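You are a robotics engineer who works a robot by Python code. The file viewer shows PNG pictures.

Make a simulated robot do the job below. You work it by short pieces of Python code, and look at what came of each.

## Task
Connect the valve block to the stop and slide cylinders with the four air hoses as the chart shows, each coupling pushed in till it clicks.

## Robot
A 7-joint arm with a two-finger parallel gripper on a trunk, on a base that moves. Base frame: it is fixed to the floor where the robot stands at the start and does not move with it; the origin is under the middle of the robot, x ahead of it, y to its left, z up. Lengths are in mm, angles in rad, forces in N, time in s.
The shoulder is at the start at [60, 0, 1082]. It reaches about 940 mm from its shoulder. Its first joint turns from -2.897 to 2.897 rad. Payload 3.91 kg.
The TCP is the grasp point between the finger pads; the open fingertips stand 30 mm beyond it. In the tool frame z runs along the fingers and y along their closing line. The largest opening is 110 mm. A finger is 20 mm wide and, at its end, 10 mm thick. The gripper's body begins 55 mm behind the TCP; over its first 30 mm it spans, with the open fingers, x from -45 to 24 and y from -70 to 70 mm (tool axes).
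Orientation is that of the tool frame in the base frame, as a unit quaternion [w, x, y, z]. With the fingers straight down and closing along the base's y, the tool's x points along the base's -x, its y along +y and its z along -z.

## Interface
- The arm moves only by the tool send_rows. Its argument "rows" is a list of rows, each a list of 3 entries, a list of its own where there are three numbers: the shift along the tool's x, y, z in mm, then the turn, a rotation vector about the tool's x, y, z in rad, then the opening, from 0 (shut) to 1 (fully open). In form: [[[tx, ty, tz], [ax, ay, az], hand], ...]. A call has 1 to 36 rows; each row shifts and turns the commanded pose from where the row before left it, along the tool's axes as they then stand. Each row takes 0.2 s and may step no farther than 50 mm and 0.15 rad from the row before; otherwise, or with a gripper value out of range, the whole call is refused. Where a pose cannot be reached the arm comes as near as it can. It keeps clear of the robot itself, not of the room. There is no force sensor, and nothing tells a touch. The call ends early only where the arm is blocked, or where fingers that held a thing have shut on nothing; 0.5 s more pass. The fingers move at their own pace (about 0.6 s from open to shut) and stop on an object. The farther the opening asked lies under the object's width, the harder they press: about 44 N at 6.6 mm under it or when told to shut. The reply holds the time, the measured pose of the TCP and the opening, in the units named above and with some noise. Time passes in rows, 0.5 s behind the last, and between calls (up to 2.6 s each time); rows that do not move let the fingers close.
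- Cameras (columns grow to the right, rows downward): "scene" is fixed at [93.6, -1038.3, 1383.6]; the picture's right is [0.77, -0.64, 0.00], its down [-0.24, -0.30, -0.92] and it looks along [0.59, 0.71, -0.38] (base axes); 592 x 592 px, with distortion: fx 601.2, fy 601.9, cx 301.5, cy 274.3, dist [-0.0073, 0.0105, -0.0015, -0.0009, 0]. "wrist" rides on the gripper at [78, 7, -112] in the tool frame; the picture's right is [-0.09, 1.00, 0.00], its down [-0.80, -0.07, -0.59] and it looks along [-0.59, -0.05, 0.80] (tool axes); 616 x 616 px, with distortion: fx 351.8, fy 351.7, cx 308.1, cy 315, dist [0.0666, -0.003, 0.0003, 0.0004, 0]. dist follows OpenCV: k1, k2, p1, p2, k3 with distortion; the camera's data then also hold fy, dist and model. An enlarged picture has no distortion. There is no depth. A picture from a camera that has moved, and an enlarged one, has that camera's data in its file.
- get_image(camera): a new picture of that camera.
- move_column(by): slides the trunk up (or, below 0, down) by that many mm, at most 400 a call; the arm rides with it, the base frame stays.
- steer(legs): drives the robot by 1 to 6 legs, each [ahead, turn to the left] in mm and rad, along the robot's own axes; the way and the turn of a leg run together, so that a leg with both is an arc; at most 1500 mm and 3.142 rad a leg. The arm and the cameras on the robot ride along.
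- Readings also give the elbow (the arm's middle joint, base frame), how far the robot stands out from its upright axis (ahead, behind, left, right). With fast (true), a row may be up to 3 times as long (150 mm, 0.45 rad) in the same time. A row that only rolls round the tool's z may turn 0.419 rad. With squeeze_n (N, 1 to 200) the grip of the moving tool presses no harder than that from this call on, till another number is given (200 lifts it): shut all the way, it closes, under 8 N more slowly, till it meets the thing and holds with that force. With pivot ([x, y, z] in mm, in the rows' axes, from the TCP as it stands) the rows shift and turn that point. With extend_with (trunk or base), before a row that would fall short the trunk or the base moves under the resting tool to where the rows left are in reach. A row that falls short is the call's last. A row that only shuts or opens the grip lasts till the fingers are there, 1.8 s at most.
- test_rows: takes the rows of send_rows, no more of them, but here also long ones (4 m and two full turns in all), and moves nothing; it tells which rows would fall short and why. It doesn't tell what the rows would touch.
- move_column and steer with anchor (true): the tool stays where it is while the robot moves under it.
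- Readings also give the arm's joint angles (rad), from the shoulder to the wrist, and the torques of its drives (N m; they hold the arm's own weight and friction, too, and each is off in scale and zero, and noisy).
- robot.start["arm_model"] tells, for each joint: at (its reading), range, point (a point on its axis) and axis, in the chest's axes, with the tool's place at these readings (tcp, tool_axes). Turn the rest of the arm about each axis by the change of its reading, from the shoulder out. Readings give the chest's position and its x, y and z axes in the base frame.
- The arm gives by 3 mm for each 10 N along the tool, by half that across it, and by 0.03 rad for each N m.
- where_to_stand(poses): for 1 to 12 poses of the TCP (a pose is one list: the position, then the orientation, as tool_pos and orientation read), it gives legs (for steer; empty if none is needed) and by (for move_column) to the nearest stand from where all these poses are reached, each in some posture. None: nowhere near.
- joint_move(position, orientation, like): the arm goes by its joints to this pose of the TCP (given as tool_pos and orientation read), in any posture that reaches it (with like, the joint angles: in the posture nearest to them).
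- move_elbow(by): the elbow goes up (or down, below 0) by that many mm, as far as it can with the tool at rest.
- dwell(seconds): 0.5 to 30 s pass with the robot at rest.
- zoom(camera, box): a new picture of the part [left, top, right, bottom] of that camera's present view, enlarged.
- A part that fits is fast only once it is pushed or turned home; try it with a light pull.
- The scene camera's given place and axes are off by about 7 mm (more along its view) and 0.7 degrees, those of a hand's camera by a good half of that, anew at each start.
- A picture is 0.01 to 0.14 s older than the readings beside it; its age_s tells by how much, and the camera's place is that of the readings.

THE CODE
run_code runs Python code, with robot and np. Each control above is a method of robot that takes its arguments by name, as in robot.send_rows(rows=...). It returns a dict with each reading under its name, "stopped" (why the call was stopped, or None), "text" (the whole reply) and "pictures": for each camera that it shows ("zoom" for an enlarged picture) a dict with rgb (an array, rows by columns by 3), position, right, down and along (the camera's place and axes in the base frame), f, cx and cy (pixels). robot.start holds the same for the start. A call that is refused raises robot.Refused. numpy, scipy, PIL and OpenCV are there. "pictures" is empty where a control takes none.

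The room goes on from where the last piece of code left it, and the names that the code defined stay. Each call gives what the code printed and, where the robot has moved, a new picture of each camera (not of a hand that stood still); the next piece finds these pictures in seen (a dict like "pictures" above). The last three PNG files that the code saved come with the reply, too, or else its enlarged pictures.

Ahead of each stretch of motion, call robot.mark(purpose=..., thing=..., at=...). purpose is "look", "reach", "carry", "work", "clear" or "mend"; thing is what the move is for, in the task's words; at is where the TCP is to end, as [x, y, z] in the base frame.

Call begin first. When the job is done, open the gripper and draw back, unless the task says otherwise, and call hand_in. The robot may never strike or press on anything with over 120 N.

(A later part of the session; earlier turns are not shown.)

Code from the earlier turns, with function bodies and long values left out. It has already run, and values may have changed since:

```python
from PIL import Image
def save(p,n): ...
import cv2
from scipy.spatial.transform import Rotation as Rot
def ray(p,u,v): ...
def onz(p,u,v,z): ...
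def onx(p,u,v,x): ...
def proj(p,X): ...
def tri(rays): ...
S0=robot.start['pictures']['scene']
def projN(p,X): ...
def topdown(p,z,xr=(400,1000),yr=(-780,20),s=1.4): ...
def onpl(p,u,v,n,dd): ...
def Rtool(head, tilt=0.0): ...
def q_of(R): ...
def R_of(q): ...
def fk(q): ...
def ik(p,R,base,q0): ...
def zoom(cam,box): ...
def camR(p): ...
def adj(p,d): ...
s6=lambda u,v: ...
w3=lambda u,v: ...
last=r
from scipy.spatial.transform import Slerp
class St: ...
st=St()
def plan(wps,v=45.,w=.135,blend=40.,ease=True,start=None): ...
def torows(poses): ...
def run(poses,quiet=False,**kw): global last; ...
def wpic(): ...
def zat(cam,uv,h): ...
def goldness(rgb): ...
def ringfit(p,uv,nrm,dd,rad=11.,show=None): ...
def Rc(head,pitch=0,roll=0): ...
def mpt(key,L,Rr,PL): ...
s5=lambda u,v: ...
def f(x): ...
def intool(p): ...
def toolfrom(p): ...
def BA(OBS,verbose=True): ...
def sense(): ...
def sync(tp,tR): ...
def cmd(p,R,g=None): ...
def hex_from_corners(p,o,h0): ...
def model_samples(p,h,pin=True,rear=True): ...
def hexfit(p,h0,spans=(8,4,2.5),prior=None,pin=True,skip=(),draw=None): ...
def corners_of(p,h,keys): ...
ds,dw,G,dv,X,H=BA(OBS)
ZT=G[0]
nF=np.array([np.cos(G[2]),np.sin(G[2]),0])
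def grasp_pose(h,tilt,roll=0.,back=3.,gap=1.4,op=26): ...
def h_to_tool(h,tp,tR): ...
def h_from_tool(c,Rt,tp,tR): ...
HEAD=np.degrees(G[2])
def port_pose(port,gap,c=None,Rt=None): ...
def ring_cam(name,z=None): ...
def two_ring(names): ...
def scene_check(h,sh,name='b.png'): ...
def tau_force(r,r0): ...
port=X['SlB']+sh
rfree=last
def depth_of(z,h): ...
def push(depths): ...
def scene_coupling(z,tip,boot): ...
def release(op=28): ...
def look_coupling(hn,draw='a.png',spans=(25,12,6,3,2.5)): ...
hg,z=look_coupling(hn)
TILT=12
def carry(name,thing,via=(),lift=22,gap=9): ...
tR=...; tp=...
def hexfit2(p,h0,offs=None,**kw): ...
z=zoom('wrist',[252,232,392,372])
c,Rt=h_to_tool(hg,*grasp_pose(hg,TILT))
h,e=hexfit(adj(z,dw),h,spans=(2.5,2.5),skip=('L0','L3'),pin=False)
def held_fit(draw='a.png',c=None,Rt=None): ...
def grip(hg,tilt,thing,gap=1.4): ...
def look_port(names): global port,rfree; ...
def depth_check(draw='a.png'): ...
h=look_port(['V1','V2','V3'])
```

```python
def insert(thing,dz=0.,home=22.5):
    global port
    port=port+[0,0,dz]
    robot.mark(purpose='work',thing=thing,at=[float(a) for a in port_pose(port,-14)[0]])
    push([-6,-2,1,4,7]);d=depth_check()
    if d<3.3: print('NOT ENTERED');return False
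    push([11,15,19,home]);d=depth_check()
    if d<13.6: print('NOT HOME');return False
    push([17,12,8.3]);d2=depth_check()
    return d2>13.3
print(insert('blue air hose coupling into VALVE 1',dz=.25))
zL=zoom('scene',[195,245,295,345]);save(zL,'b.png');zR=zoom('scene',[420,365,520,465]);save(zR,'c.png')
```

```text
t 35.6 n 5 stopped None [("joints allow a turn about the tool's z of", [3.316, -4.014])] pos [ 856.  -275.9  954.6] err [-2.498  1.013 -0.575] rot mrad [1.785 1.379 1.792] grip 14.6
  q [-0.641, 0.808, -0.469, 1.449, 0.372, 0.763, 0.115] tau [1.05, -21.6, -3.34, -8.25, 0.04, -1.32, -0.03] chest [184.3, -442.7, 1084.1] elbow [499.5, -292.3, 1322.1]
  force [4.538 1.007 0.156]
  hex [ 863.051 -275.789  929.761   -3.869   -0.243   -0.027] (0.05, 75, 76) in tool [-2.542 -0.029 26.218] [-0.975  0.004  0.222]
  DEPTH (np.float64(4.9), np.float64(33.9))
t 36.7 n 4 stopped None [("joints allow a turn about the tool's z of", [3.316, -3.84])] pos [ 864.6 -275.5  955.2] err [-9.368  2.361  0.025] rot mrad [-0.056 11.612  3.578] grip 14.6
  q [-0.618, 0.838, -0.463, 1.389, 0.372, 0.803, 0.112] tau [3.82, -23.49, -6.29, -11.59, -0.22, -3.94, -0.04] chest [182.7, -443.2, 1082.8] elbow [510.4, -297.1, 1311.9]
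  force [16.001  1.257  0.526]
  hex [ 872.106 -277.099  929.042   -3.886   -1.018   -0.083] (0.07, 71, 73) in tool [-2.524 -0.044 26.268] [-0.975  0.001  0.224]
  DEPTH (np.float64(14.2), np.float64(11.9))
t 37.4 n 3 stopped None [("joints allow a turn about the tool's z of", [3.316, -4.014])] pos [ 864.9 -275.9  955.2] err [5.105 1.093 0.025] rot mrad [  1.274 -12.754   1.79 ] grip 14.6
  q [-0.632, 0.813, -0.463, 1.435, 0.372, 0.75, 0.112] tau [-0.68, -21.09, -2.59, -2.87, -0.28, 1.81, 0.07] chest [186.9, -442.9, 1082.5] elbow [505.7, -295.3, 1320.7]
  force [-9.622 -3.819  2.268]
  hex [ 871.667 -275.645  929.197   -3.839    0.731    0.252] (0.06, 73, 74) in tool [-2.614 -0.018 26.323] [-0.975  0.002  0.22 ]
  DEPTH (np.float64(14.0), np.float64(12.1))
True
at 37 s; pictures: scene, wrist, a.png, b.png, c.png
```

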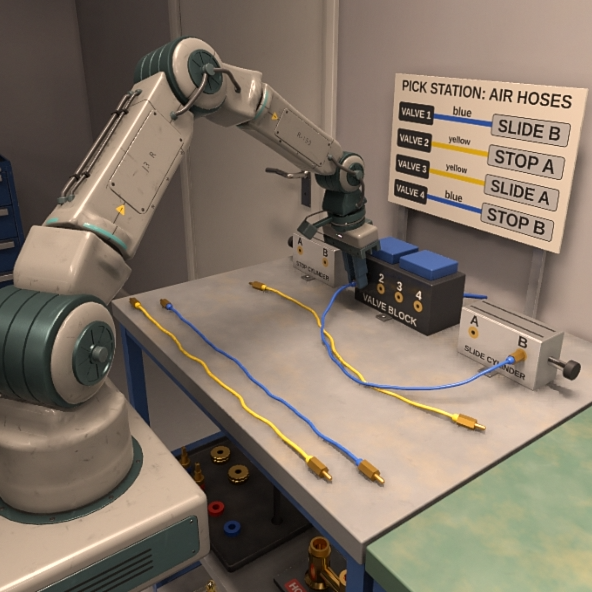

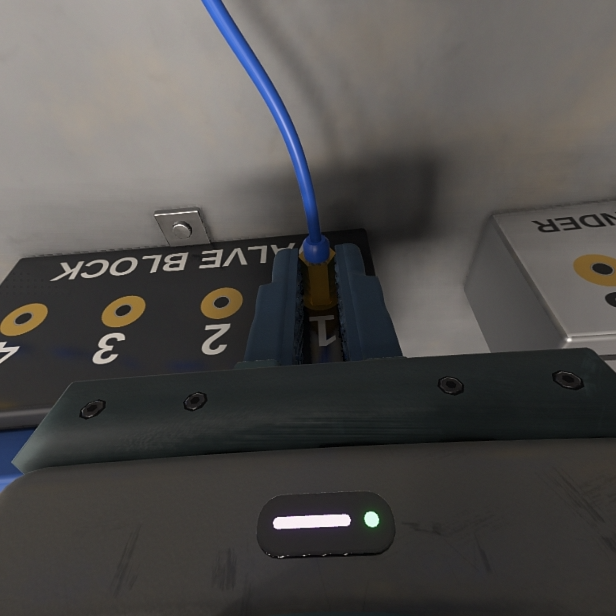

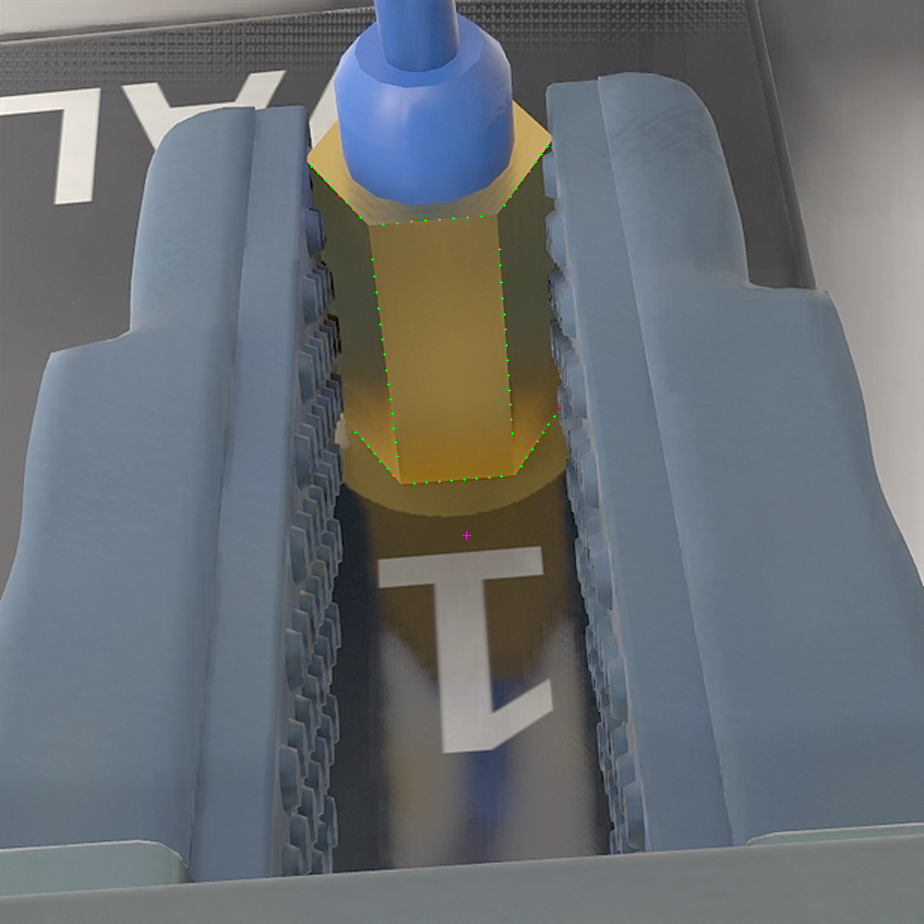

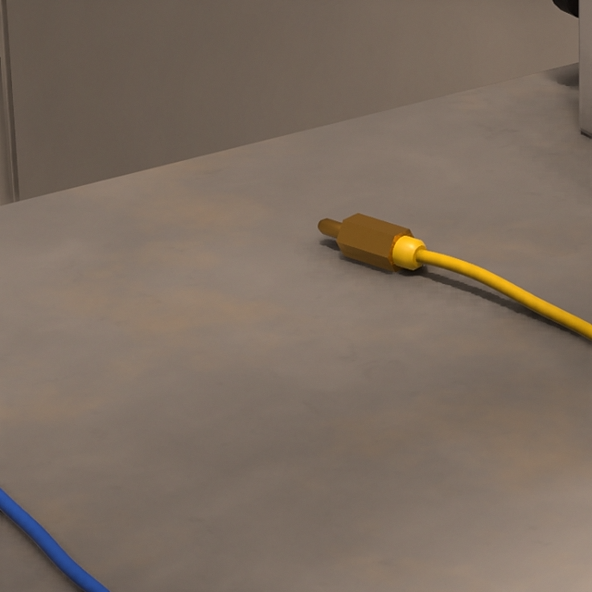

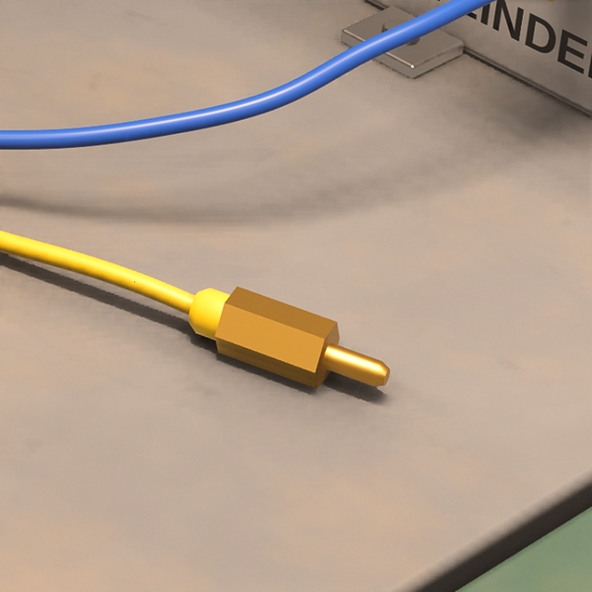

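```python
hn=scene_coupling(zL,(320,225),(421,256));hn[3]=104.3;hn[4:]=0
def let_go_and_reach(hn,tilt,old,new,via=(),op=28):
    ps=release(op);Rr=ps[-1][1];up=ps[-1][0]+[0,0,22]-nF*5
    robot.mark(purpose='clear',thing=old,at=[float(a) for a in up])
    ps+=plan([(up,None,None)],v=14,start=ps[-1]);run(ps,quiet=True)
    gp,gR=grasp_pose(hn,tilt);f=Rc(hn[3])[:,0]
    robot.mark(purpose='reach',thing=new,at=[float(a) for a in gp])
    ps=plan([(st.p+[0,0,15]-nF*25,None,None)]+[cmd(*v) for v in via]+[cmd(gp+[0,0,60]-f*12,gR,op),cmd(gp+[0,0,28]-f*4,gR,op)])
    t=robot.test_rows(rows=torows(ps))['text']
    if 'every row' not in t: print(t);return None
    return run(ps)
def look_coupling(hn,draw='a.png'):
    W,tp,tR=sense();sync(tp,tR);z=zat('wrist',projN(adj(W,dw),hn[:3]+3*Rc(hn[3])[:,0]),70);pr=lambda h:[h[4]*.3,h[5]*.1]
    h,e=hexfit(adj(z,dw),hn,spans=(25,12,6,3,2.5),prior=pr)
    if e[0]>.15 or e[1]<95:
        p=adj(z,dw);h0=h.copy();h0[:3]=onz(p,*projN(p,h[:3]),ZT+7.3);h0[4:]=0
        h,e=hexfit2(p,h0,offs=[(a,b) for b in(0,1,-1) for a in(0,1.2,-1.2,2.4,-2.4)],prior=pr)
    h,e=hexfit2(adj(z,dw),h,offs=[(0,0)],prior=pr,draw=draw);print('coupling',h,e);return h,z
r=let_go_and_reach(hn,15,'blue air hose coupling in VALVE 1','yellow air hose, left coupling')
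hg,z=look_coupling(hn)
Sx=robot.get_image(camera='scene')['pictures']['scene']
Image.fromarray(topdown(adj(Sx,ds),ZT+3,xr=(440,1000),yr=(-740,80),s=1.3)).save('b.png')
```

```text
scene [766.796 -89.642 886.081 104.294   0.      0.   ] 46.32817567496685 [767.005 -89.734 886.048 106.203   1.637  -0.123] (0.14, 80, 86)
t 38.8 n 4 stopped None [("joints allow a turn about the tool's z of", [3.316, -4.014])] pos [ 858.6 -276.   978. ] err [-0.696  0.962  0.825] rot mrad [-0.345 -2.523  1.59 ] grip 28.5
t 42.7 n 17 stopped None [("joints allow a turn about the tool's z of", [4.887, -2.269])] pos [ 769.4 -106.5  941.7] err [-2.018 -0.184  0.959] rot mrad [ 0.772 -1.911  0.969] grip 28.5
  q [-0.447, 0.826, 0.157, 1.375, 0.173, 0.885, -1.422] tau [-0.12, -22.74, 1.51, -5.97, 0.24, -0.13, 0.02] chest [185.5, -443.2, 1081.8] elbow [522.9, -322.2, 1310.9]
actual [ 770.029 -105.808  941.129] off [-1.389  0.508  0.387] dR [-3.458 -3.905  2.257]
coupling [768.532 -87.791 886.836 103.253  -0.429  -0.11 ] (0.06, 105, 112)
at 43 s; pictures: scene, wrist, a.png, b.png
```

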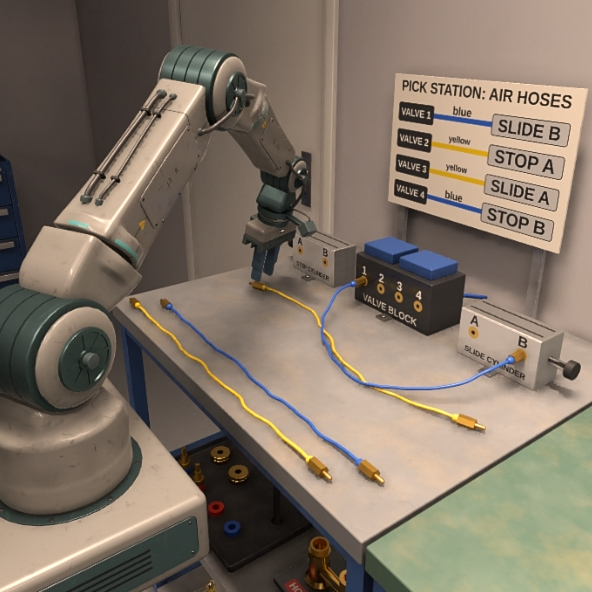

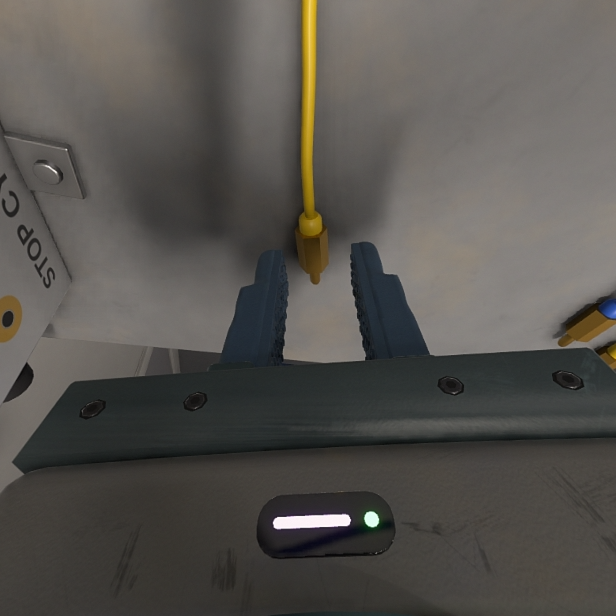

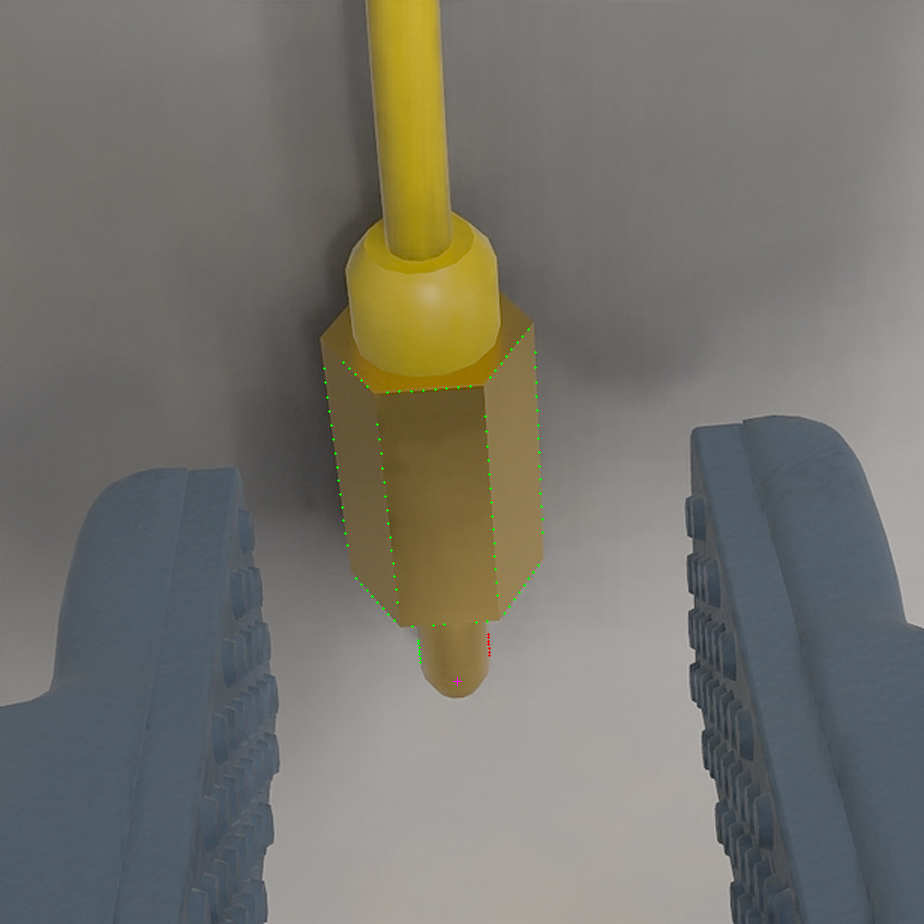

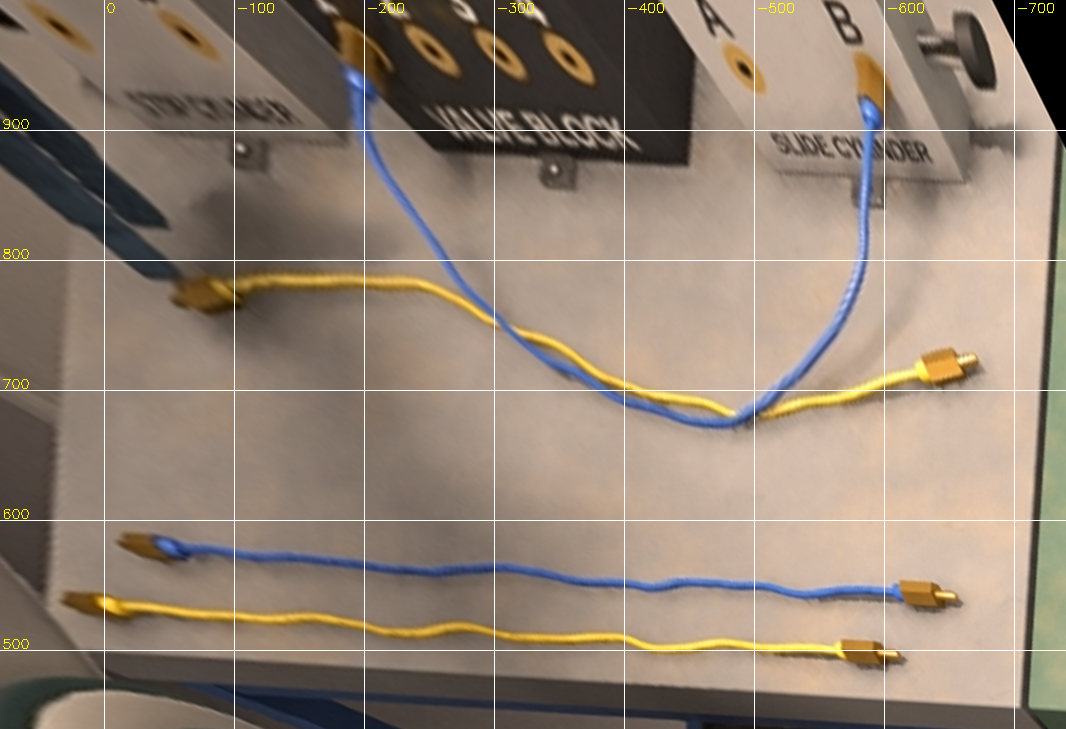

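```python
if grip(hg,15,'yellow air hose, left coupling',gap=1.3):
    r=carry('StA','yellow air hose coupling to STOP A',gap=13)
    if r: h=look_port(['StA','StB'])
```

```text
t 44.3 n 3 stopped None [("joints allow a turn about the tool's z of", [4.887, -2.269])] pos [770.7 -97.6 912.4] err [-1.494  0.35   0.145] rot mrad [-1.206 -2.041  8.512] grip 14.4
  hex [767.375 -88.215 886.518 103.238  -0.273  -0.049] (0.06, 74, 75) in tool [-2.2   -0.047 27.059] [-0.964 -0.005  0.267]
  planned [-2.898  0.    27.493]
t 47.9 n 16 stopped None [("joints allow a turn about the tool's z of", [2.793, -4.014])] pos [848.2 -62.6 955.4] err [-2.251  1.684  1.751] rot mrad [3.756 3.056 6.669] grip 14.4
  q [-0.901, 1.037, -0.536, 1.016, 0.367, 0.962, 0.48] tau [0.4, -24.51, -3.28, -6.3, -0.01, -0.37, -0.07] chest [185.6, -443.3, 1082.0] elbow [484.2, -200.5, 1243.9]
  hex [857.033 -62.762 928.721  -2.73   -0.528   0.184] (0.09, 71, 71) in tool [-1.95  -0.031 26.816] [-0.963  0.004  0.269]
actual [848.179 -62.433 954.106] off [-2.272  1.851  0.457] dR [3.218 2.58  6.548]
  ring StA [0.033 2.553 1.488] 0.02 107
  ring StB [0.648 2.234 1.095] 0.036 120
  map shift by baseline [0.171 2.544 1.421] [ 0.022  0.3   -0.022 -0.305]
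tip-port (fwd,left,up) [-14.464  -0.701  -1.485]
at 48 s; pictures: scene, wrist, b.png, a.png, c.png
```

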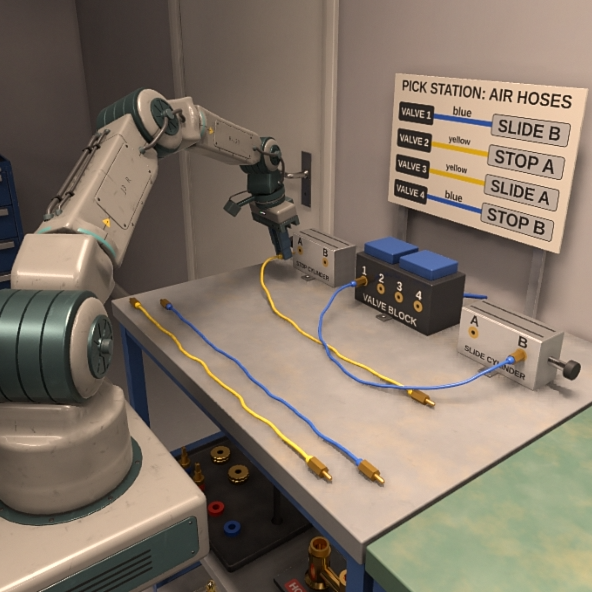

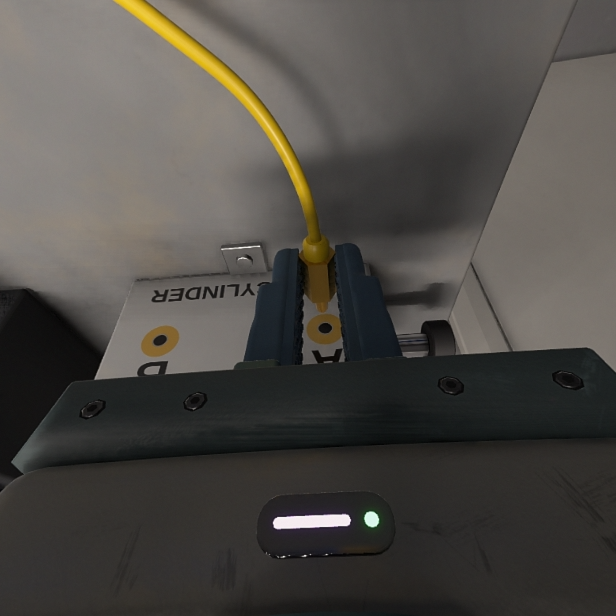

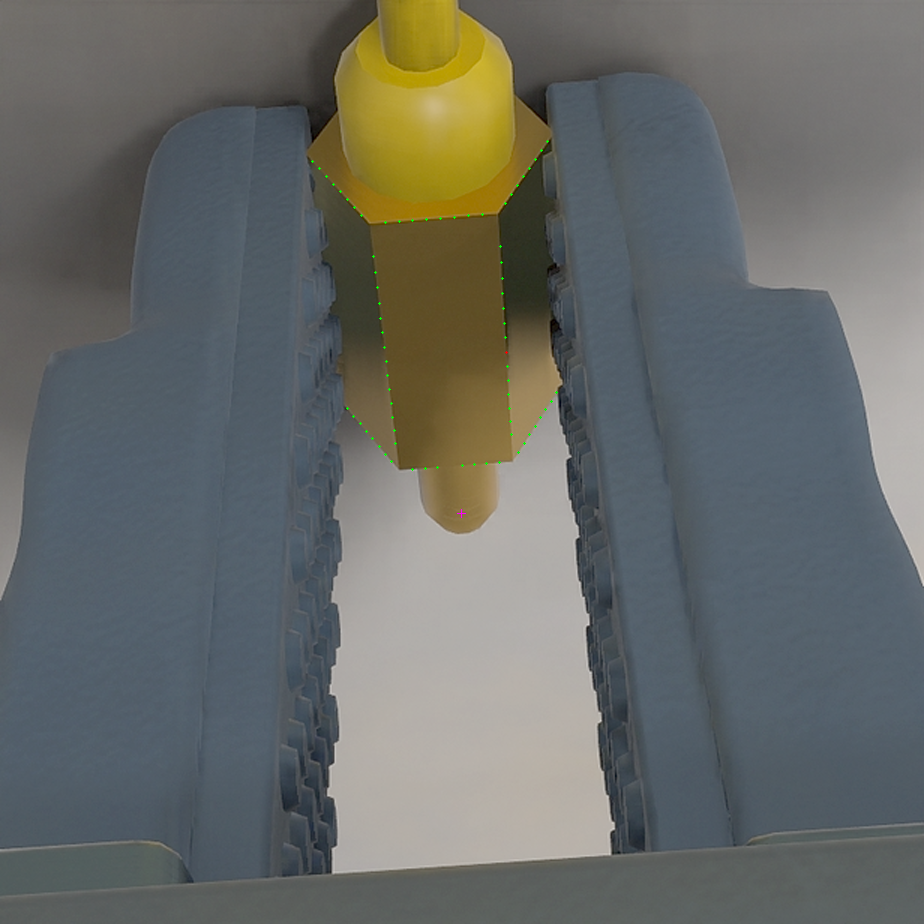

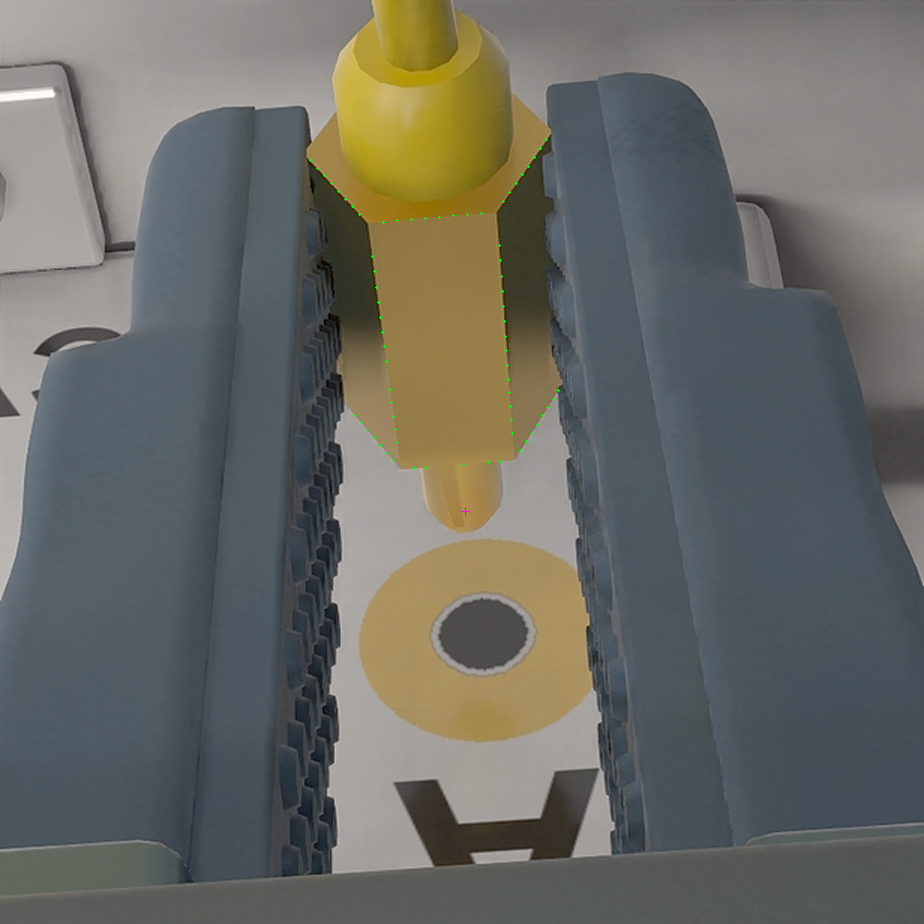

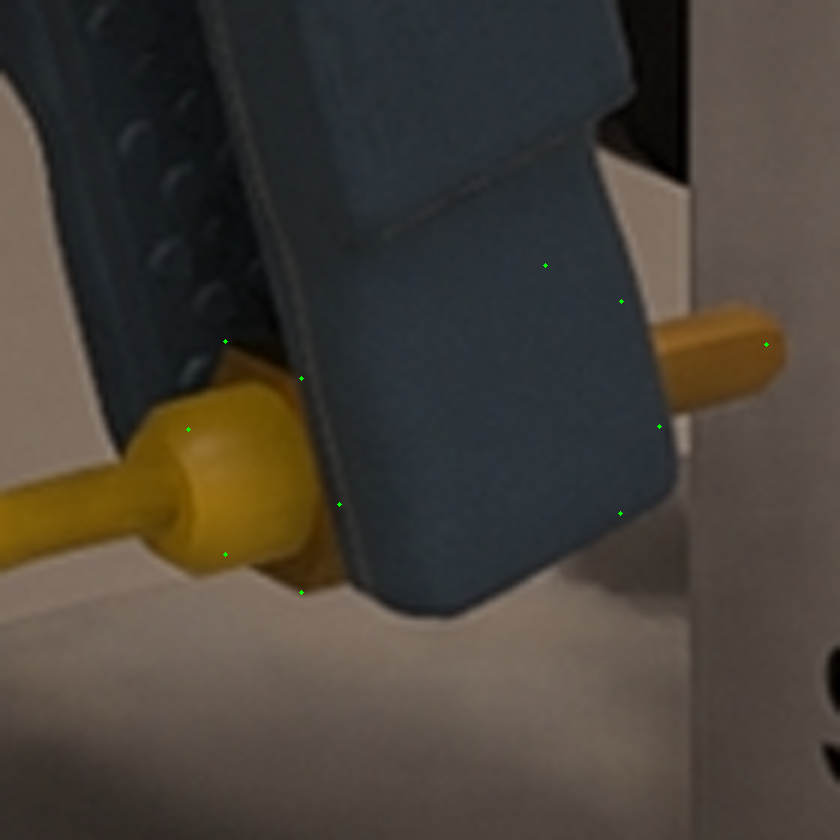

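```python
print(insert('yellow air hose coupling into STOP A',dz=.1))
zR=zoom('scene',[355,335,455,435]);save(zR,'c.png')
Sx=robot.get_image(camera='scene')['pictures']['scene']
Image.fromarray(topdown(adj(Sx,ds),ZT+3,xr=(440,1000),yr=(-740,80),s=1.3)).save('b.png')
```

```text
t 49.2 n 5 stopped None [("joints allow a turn about the tool's z of", [2.618, -3.84])] pos [866.9 -63.5 955.7] err [-4.818  0.752  0.787] rot mrad [0.153 6.309 6.685] grip 14.4
  q [-0.86, 1.093, -0.539, 0.89, 0.363, 1.025, 0.499] tau [1.61, -26.64, -4.64, -7.72, -0.44, -1.26, -0.02] chest [185.1, -443.2, 1082.0] elbow [500.0, -203.6, 1227.1]
  force [3.644 0.549 2.439]
  hex [876.265 -62.641 929.839  -3.28   -0.533  -0.061] (0.11, 71, 72) in tool [-2.032 -0.029 26.967] [-0.962  0.004  0.272]
  DEPTH (np.float64(4.7), np.float64(33.4))
t 50.3 n 4 stopped None [("joints allow a turn about the tool's z of", [2.618, -3.84])] pos [877.2 -64.2 956.8] err [-9.989  1.     1.887] rot mrad [-1.404 18.267  6.339] grip 14.4
  q [-0.824, 1.138, -0.532, 0.789, 0.363, 1.084, 0.508] tau [5.57, -27.91, -6.55, -10.0, -0.96, -4.39, -0.08] chest [183.5, -443.6, 1082.7] elbow [516.5, -206.6, 1213.9]
  force [17.189  5.917  0.926]
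  hex [885.493 -63.699 930.34   -3.815  -1.109  -0.389] (0.08, 76, 76) in tool [-1.889 -0.059 26.851] [-0.962 -0.001  0.274]
  DEPTH (np.float64(14.0), np.float64(19.8))
t 51.3 n 3 stopped None [("joints allow a turn about the tool's z of", [2.618, -3.84])] pos [876.  -64.5 955.2] err [ 2.985 -0.169  0.287] rot mrad [  4.539 -14.209  13.44 ] grip 14.4
  q [-0.853, 1.098, -0.536, 0.88, 0.358, 1.007, 0.499] tau [-2.11, -24.15, -2.16, -3.74, 0.02, 1.93, 0.15] chest [187.3, -442.4, 1082.7] elbow [504.6, -205.7, 1226.2]
  force [-9.658 -5.203  1.386]
  hex [884.346 -62.419 929.098  -3.469   0.749   0.344] (0.06, 73, 73) in tool [-2.004 -0.026 26.951] [-0.963 -0.001  0.27 ]
  DEPTH (np.float64(13.65), np.float64(26.8))
True
at 51 s; pictures: scene, wrist, a.png, c.png, b.png
```

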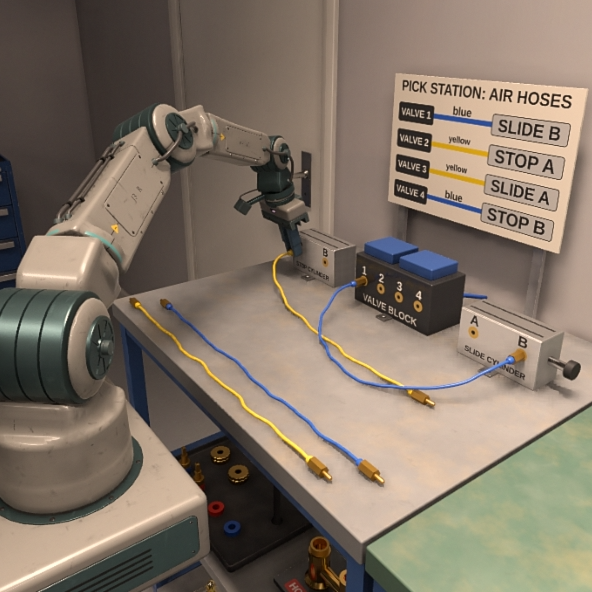

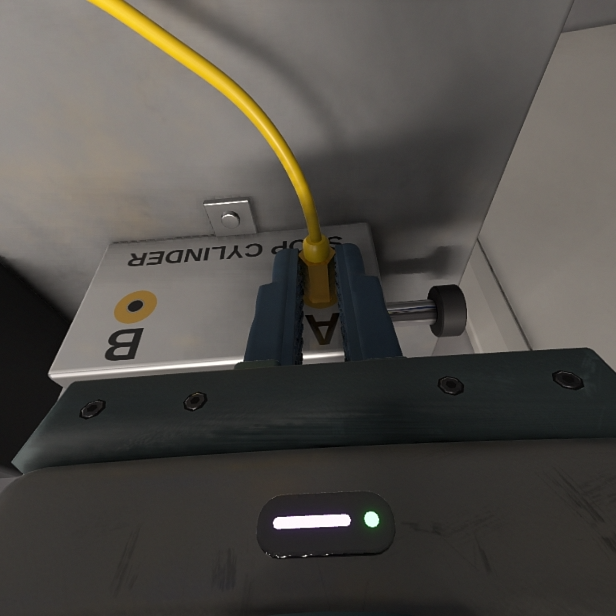

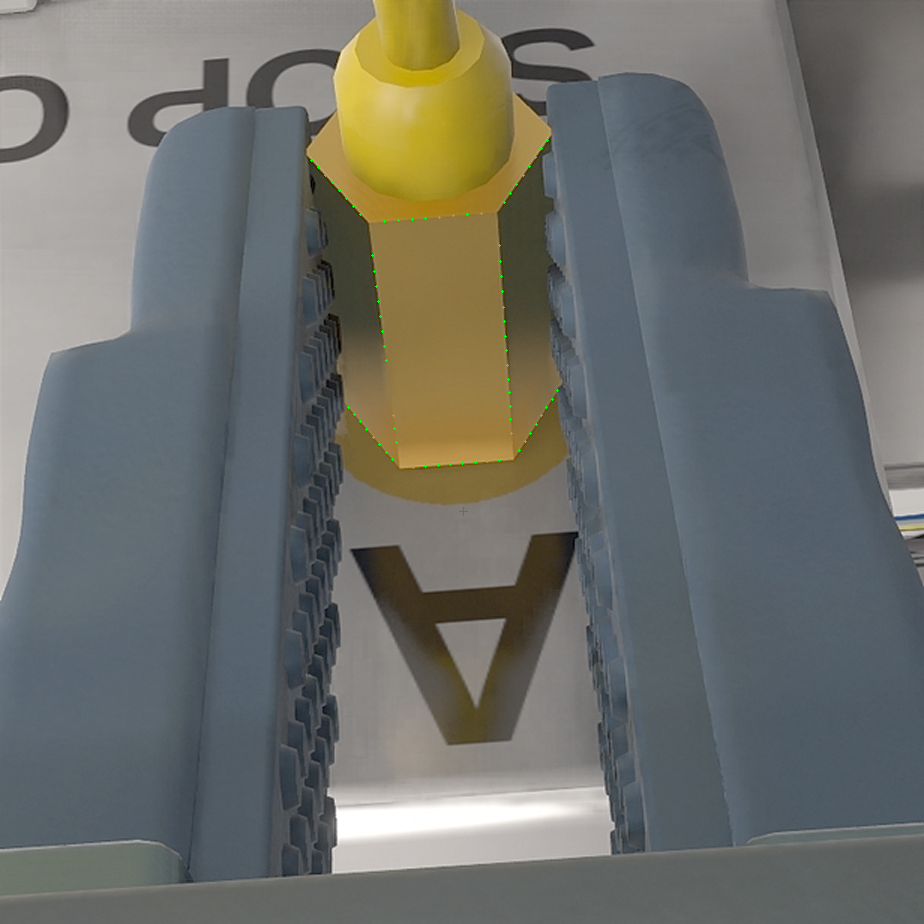

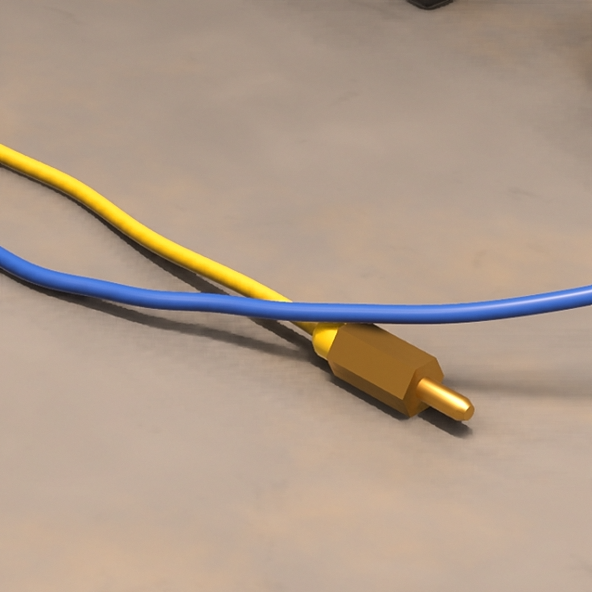

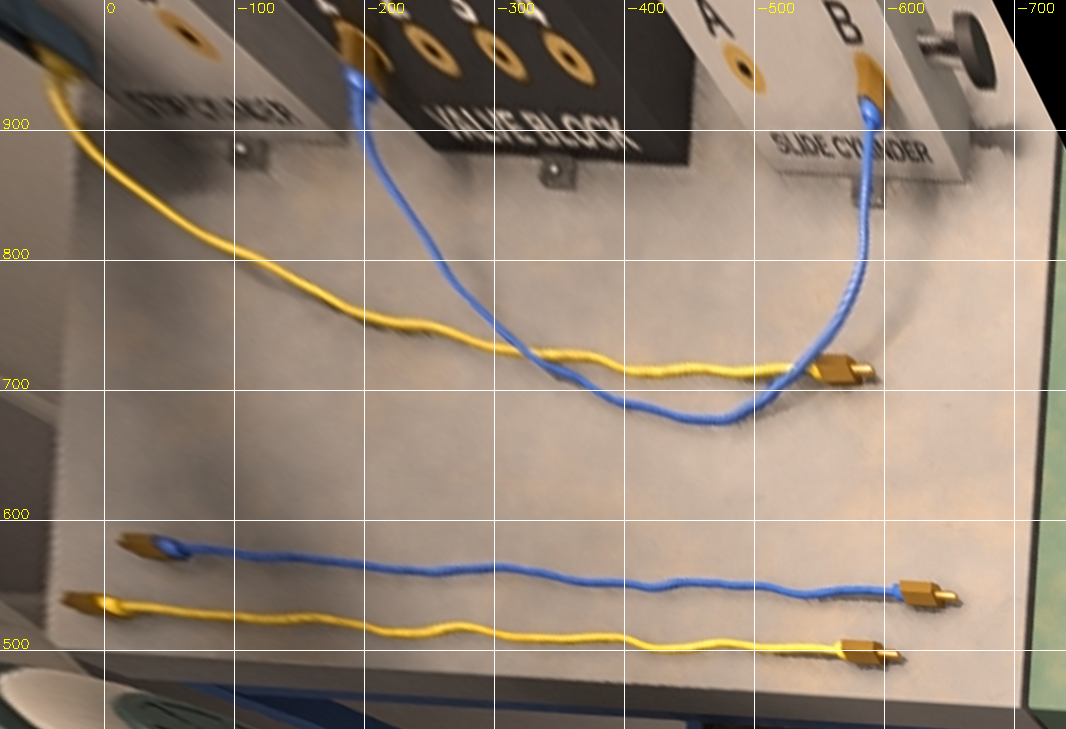

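```python
hn=scene_coupling(zR,(468,413),(319,336))
def let_go(old,op=28):
    ps=release(op);up=ps[-1][0]+[0,0,22]-nF*5
    robot.mark(purpose='clear',thing=old,at=[float(a) for a in up])
    ps+=plan([(up,None,None)],v=14,start=ps[-1]);run(ps,quiet=True)
let_go('yellow air hose coupling in STOP A',25)
gp,gR=grasp_pose(hn,10);f=Rc(hn[3])[:,0]
robot.mark(purpose='reach',thing='yellow air hose, right coupling',at=[float(a) for a in gp])
ps=plan([(st.p+[0,0,15]-nF*25,None,None),cmd(gp+[0,0,65]+f*20,gR),cmd(gp+[0,0,42]+f*38,gR)])
print(robot.test_rows(rows=torows(ps))['text']);r=run(ps)
hg,z=look_coupling(hn)
Image.fromarray(np.hstack([zat('scene',projN(adj(S0,ds),X['StA']-nF*20),50)['rgb'],zoom('scene',[375,325,475,425])['rgb']])).save('c.png')
```

```text
scene [ 708.788 -569.8    886.081  -86.907    0.       0.   ] 45.05622763328924 [ 710.072 -569.87   886.072  -89.255   -0.029   -0.035] (0.09, 98, 102)
t 52.7 n 4 stopped None [("joints allow a turn about the tool's z of", [2.618, -3.84])] pos [869.7 -63.7 976.9] err [-2.816  0.601 -0.013] rot mrad [ 2.73  -0.01   0.991] grip 25.5
every row is in reach
t 56.1 n 15 stopped None [("joints allow a turn about the tool's z of", [2.618, -5.236])] pos [ 713.8 -604.6  953.1] err [ 1.06  -2.407 -0.178] rot mrad [ 3.619 -3.353  6.855] grip 25.5
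  q [-0.476, 0.731, -0.923, 1.894, 0.592, 0.771, 0.792] tau [-0.26, -16.55, -5.17, -4.82, -0.11, -0.17, -0.03] chest [185.4, -442.9, 1081.9] elbow [503.6, -358.8, 1348.8]
actual [ 712.798 -602.816  952.974] off [ 0.058 -0.622 -0.304] dR [ 3.523 -4.908  6.787]
coupling [ 710.572 -569.818  886.782  -89.182   -0.273    0.015] (0.11, 96, 103)
at 56 s; pictures: scene, wrist, a.png, c.png
```

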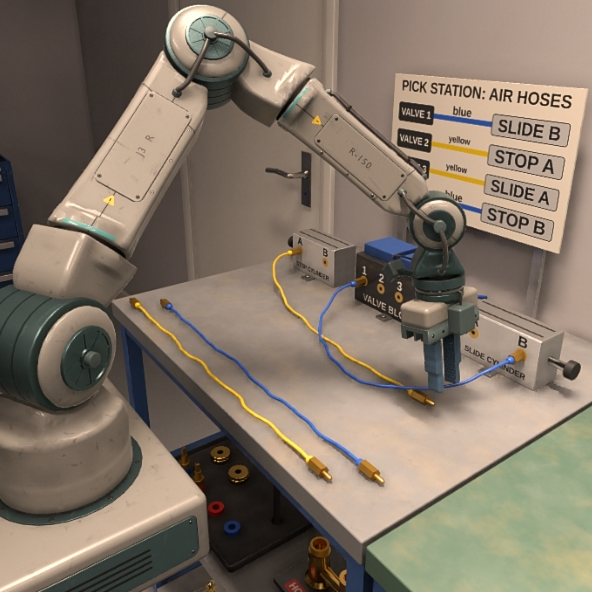

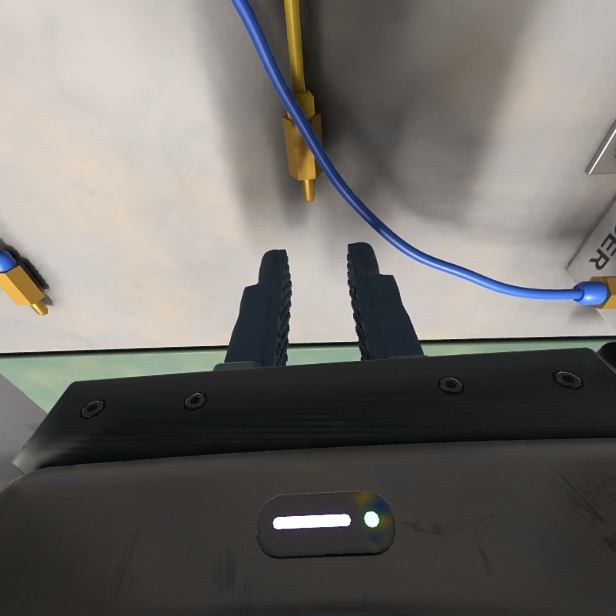

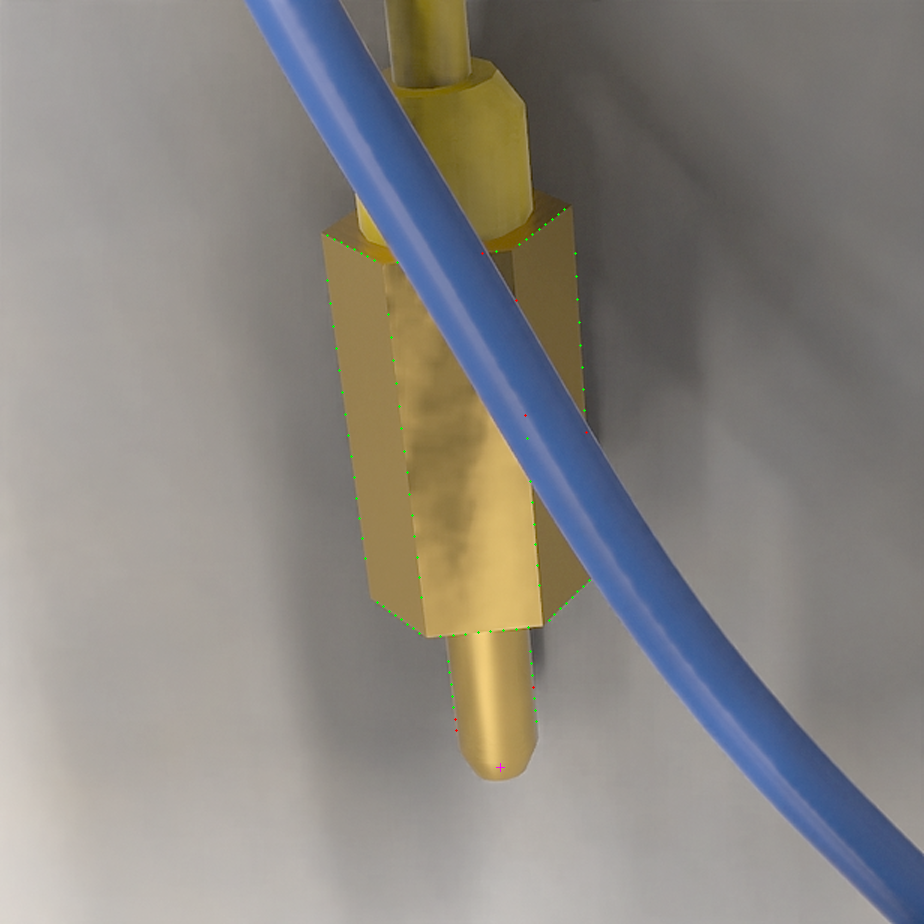

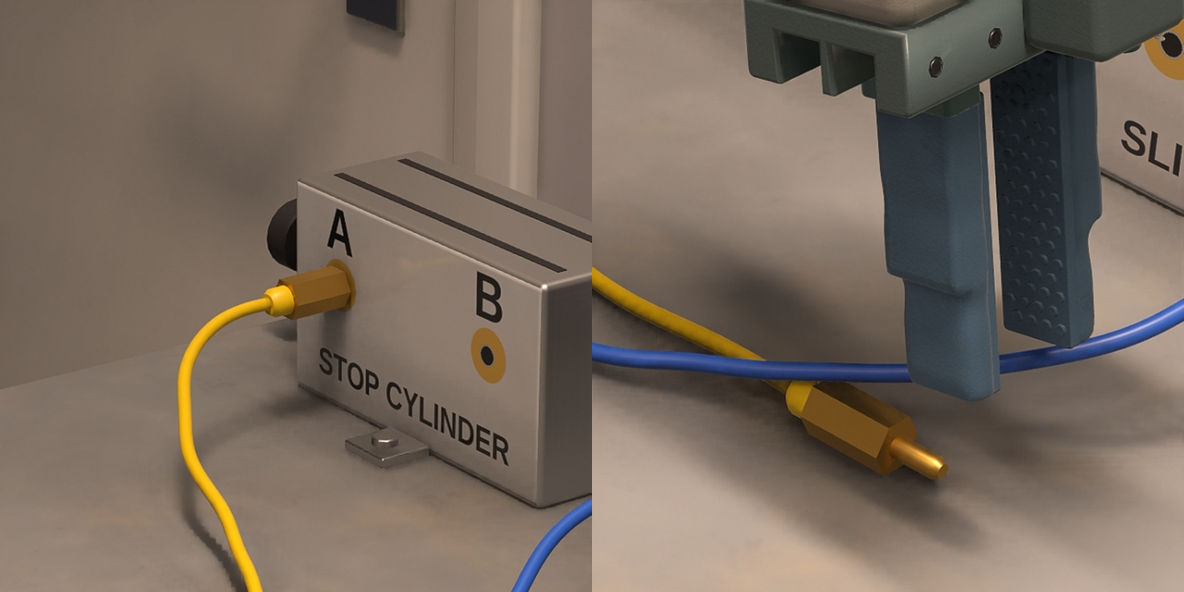

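```python
Wc=adj(seen['wrist'],dw);Sc=adj(Sx,ds)
a=Sx['rgb'].astype(float);bl=np.clip(a[...,2]-a[...,0]-10,0,None)
us=np.arange(375,500);vs=np.array([(bl[355:400,u]*np.arange(355,400)).sum()/bl[355:400,u].sum() for u in us])
for uv in [(241,2),(266,60),(297,115),(320,156),(343,190),(375,222),(415,254),(470,277),(520,293)]:
    zs_=np.arange(ZT,ZT+60,.2);Pp=np.array([onz(Wc,*uv,zz) for zz in zs_]);q=projN(Sc,Pp);k=np.argmin(np.abs(q[:,1]-np.interp(q[:,0],us,vs)))
    print(uv,Pp[k],Rc(hg[3]).T@(Pp[k]-hg[:3]))
for k in ('StA','V1','SlB'):
    zs=zat('scene',projN(adj(S0,ds),X[k]-nF*15),50);h0=np.r_[X[k]-12*nF,HEAD,0,0]
    h,e=hexfit(adj(zs,ds),h0,spans=(4,3,2),pin=False,prior=lambda h:[((h[:3]-h0[:3])@Rc(HEAD)[:,1])*10]);print(k,Rc(HEAD).T@(h[:3]-h0[:3]),h[3:],e)
```

```text
(241, 2) [ 693.712 -523.081  889.081] [-46.973 -16.192   2.299]
(266, 60) [ 699.52  -538.135  891.481] [-31.837 -10.599   4.699]
(297, 115) [ 708.991 -555.026  895.881] [-14.813  -1.37    9.099]
(320, 156) [ 717.05  -569.852  899.081] [ 0.127  6.476 12.299]
(343, 190) [ 726.214 -583.548  902.881] [13.952 15.444 16.099]
(375, 222) [ 740.31  -597.911  907.481] [28.514 29.334 20.699]
(415, 254) [ 758.763 -612.538  914.481] [43.404 47.576 27.699]
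(470, 277) [ 782.872 -621.389  923.681] [52.598 71.556 36.899]
(520, 293) [ 804.901 -628.668  929.281] [60.19  93.479 42.499]
StA [-1.133  0.    -0.184] [-6.704  2.08   0.345] (0.08, 87, 97)
V1 [-0.06  -0.001 -0.29 ] [-4.383  1.118  0.028] (0.1, 86, 87)
SlB [-0.176 -0.    -0.067] [-3.051  0.516 -4.559] (0.06, 102, 103)
at 56 s; pictures: 170_zoom.png, 171_zoom.png, 172_zoom.png
```

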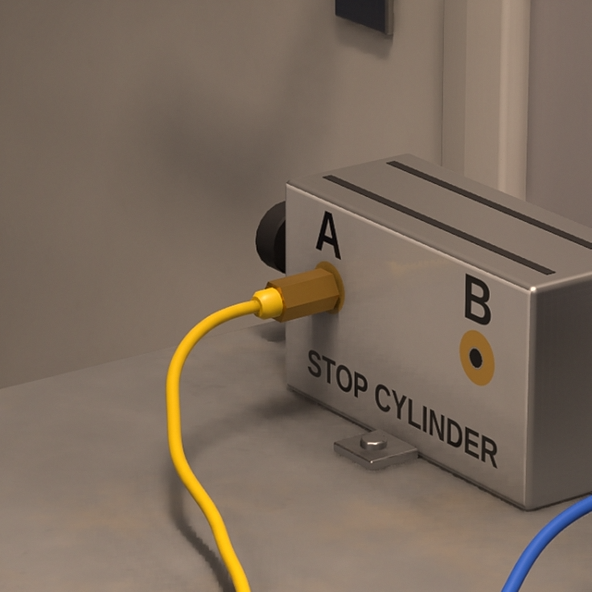

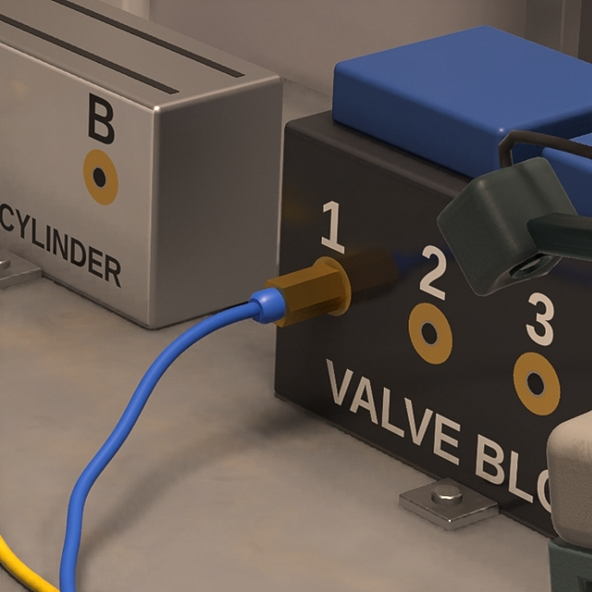

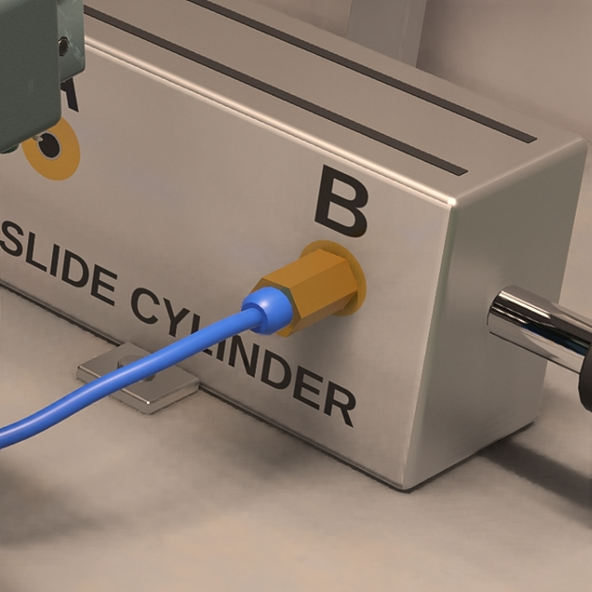

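```python
def seat_view(names):
    ims=[]
    for k in names:
        zs=zat('scene',projN(adj(S0,ds),X[k]-nF*15),50);h0=np.r_[X[k]-12*nF,HEAD,0,0];p=adj(zs,ds)
        h,e=hexfit(p,h0,spans=(3,2,2),pin=False,prior=lambda h:[((h[:3]-h0[:3])@Rc(HEAD)[:,1])*10]*4+[(h[3]-HEAD)*3]*4);print(k,Rc(HEAD).T@(h[:3]-h0[:3]),h[3:],e)
        c=projN(p,h0[:3]).astype(int);w=60;s=5
        im=cv2.resize(zs['rgb'][c[1]-w:c[1]+w,c[0]-w:c[0]+w],None,fx=s,fy=s,interpolation=cv2.INTER_CUBIC);im=(255*(im/255.)**.7).astype(np.uint8)
        for key,uv in corners_of(p,h0,['R1','R2','R3','R4','F1','F2','F3','F4']).items():
            a=(np.array(uv)-c+w+.5)*s-.5;cv2.circle(im,tuple(int(round(v)) for v in a),2,(0,255,0),-1)
        ims.append(im)
    if len(ims)%2: ims.append(ims[0]*0)
    return np.vstack([np.hstack(ims[i:i+2]) for i in range(0,len(ims),2)])
Image.fromarray(seat_view(['StA','V1','SlB'])).save('a.png')
```

```text
StA [-0.969  0.    -0.189] [-3.503  0.695  0.155] (0.04, 88, 88)
V1 [-0.109 -0.    -0.272] [-3.551  0.773  0.151] (0.11, 88, 88)
SlB [-0.151  0.    -0.071] [-3.269  0.593 -4.554] (0.08, 102, 103)
at 56 s; pictures: a.png
```

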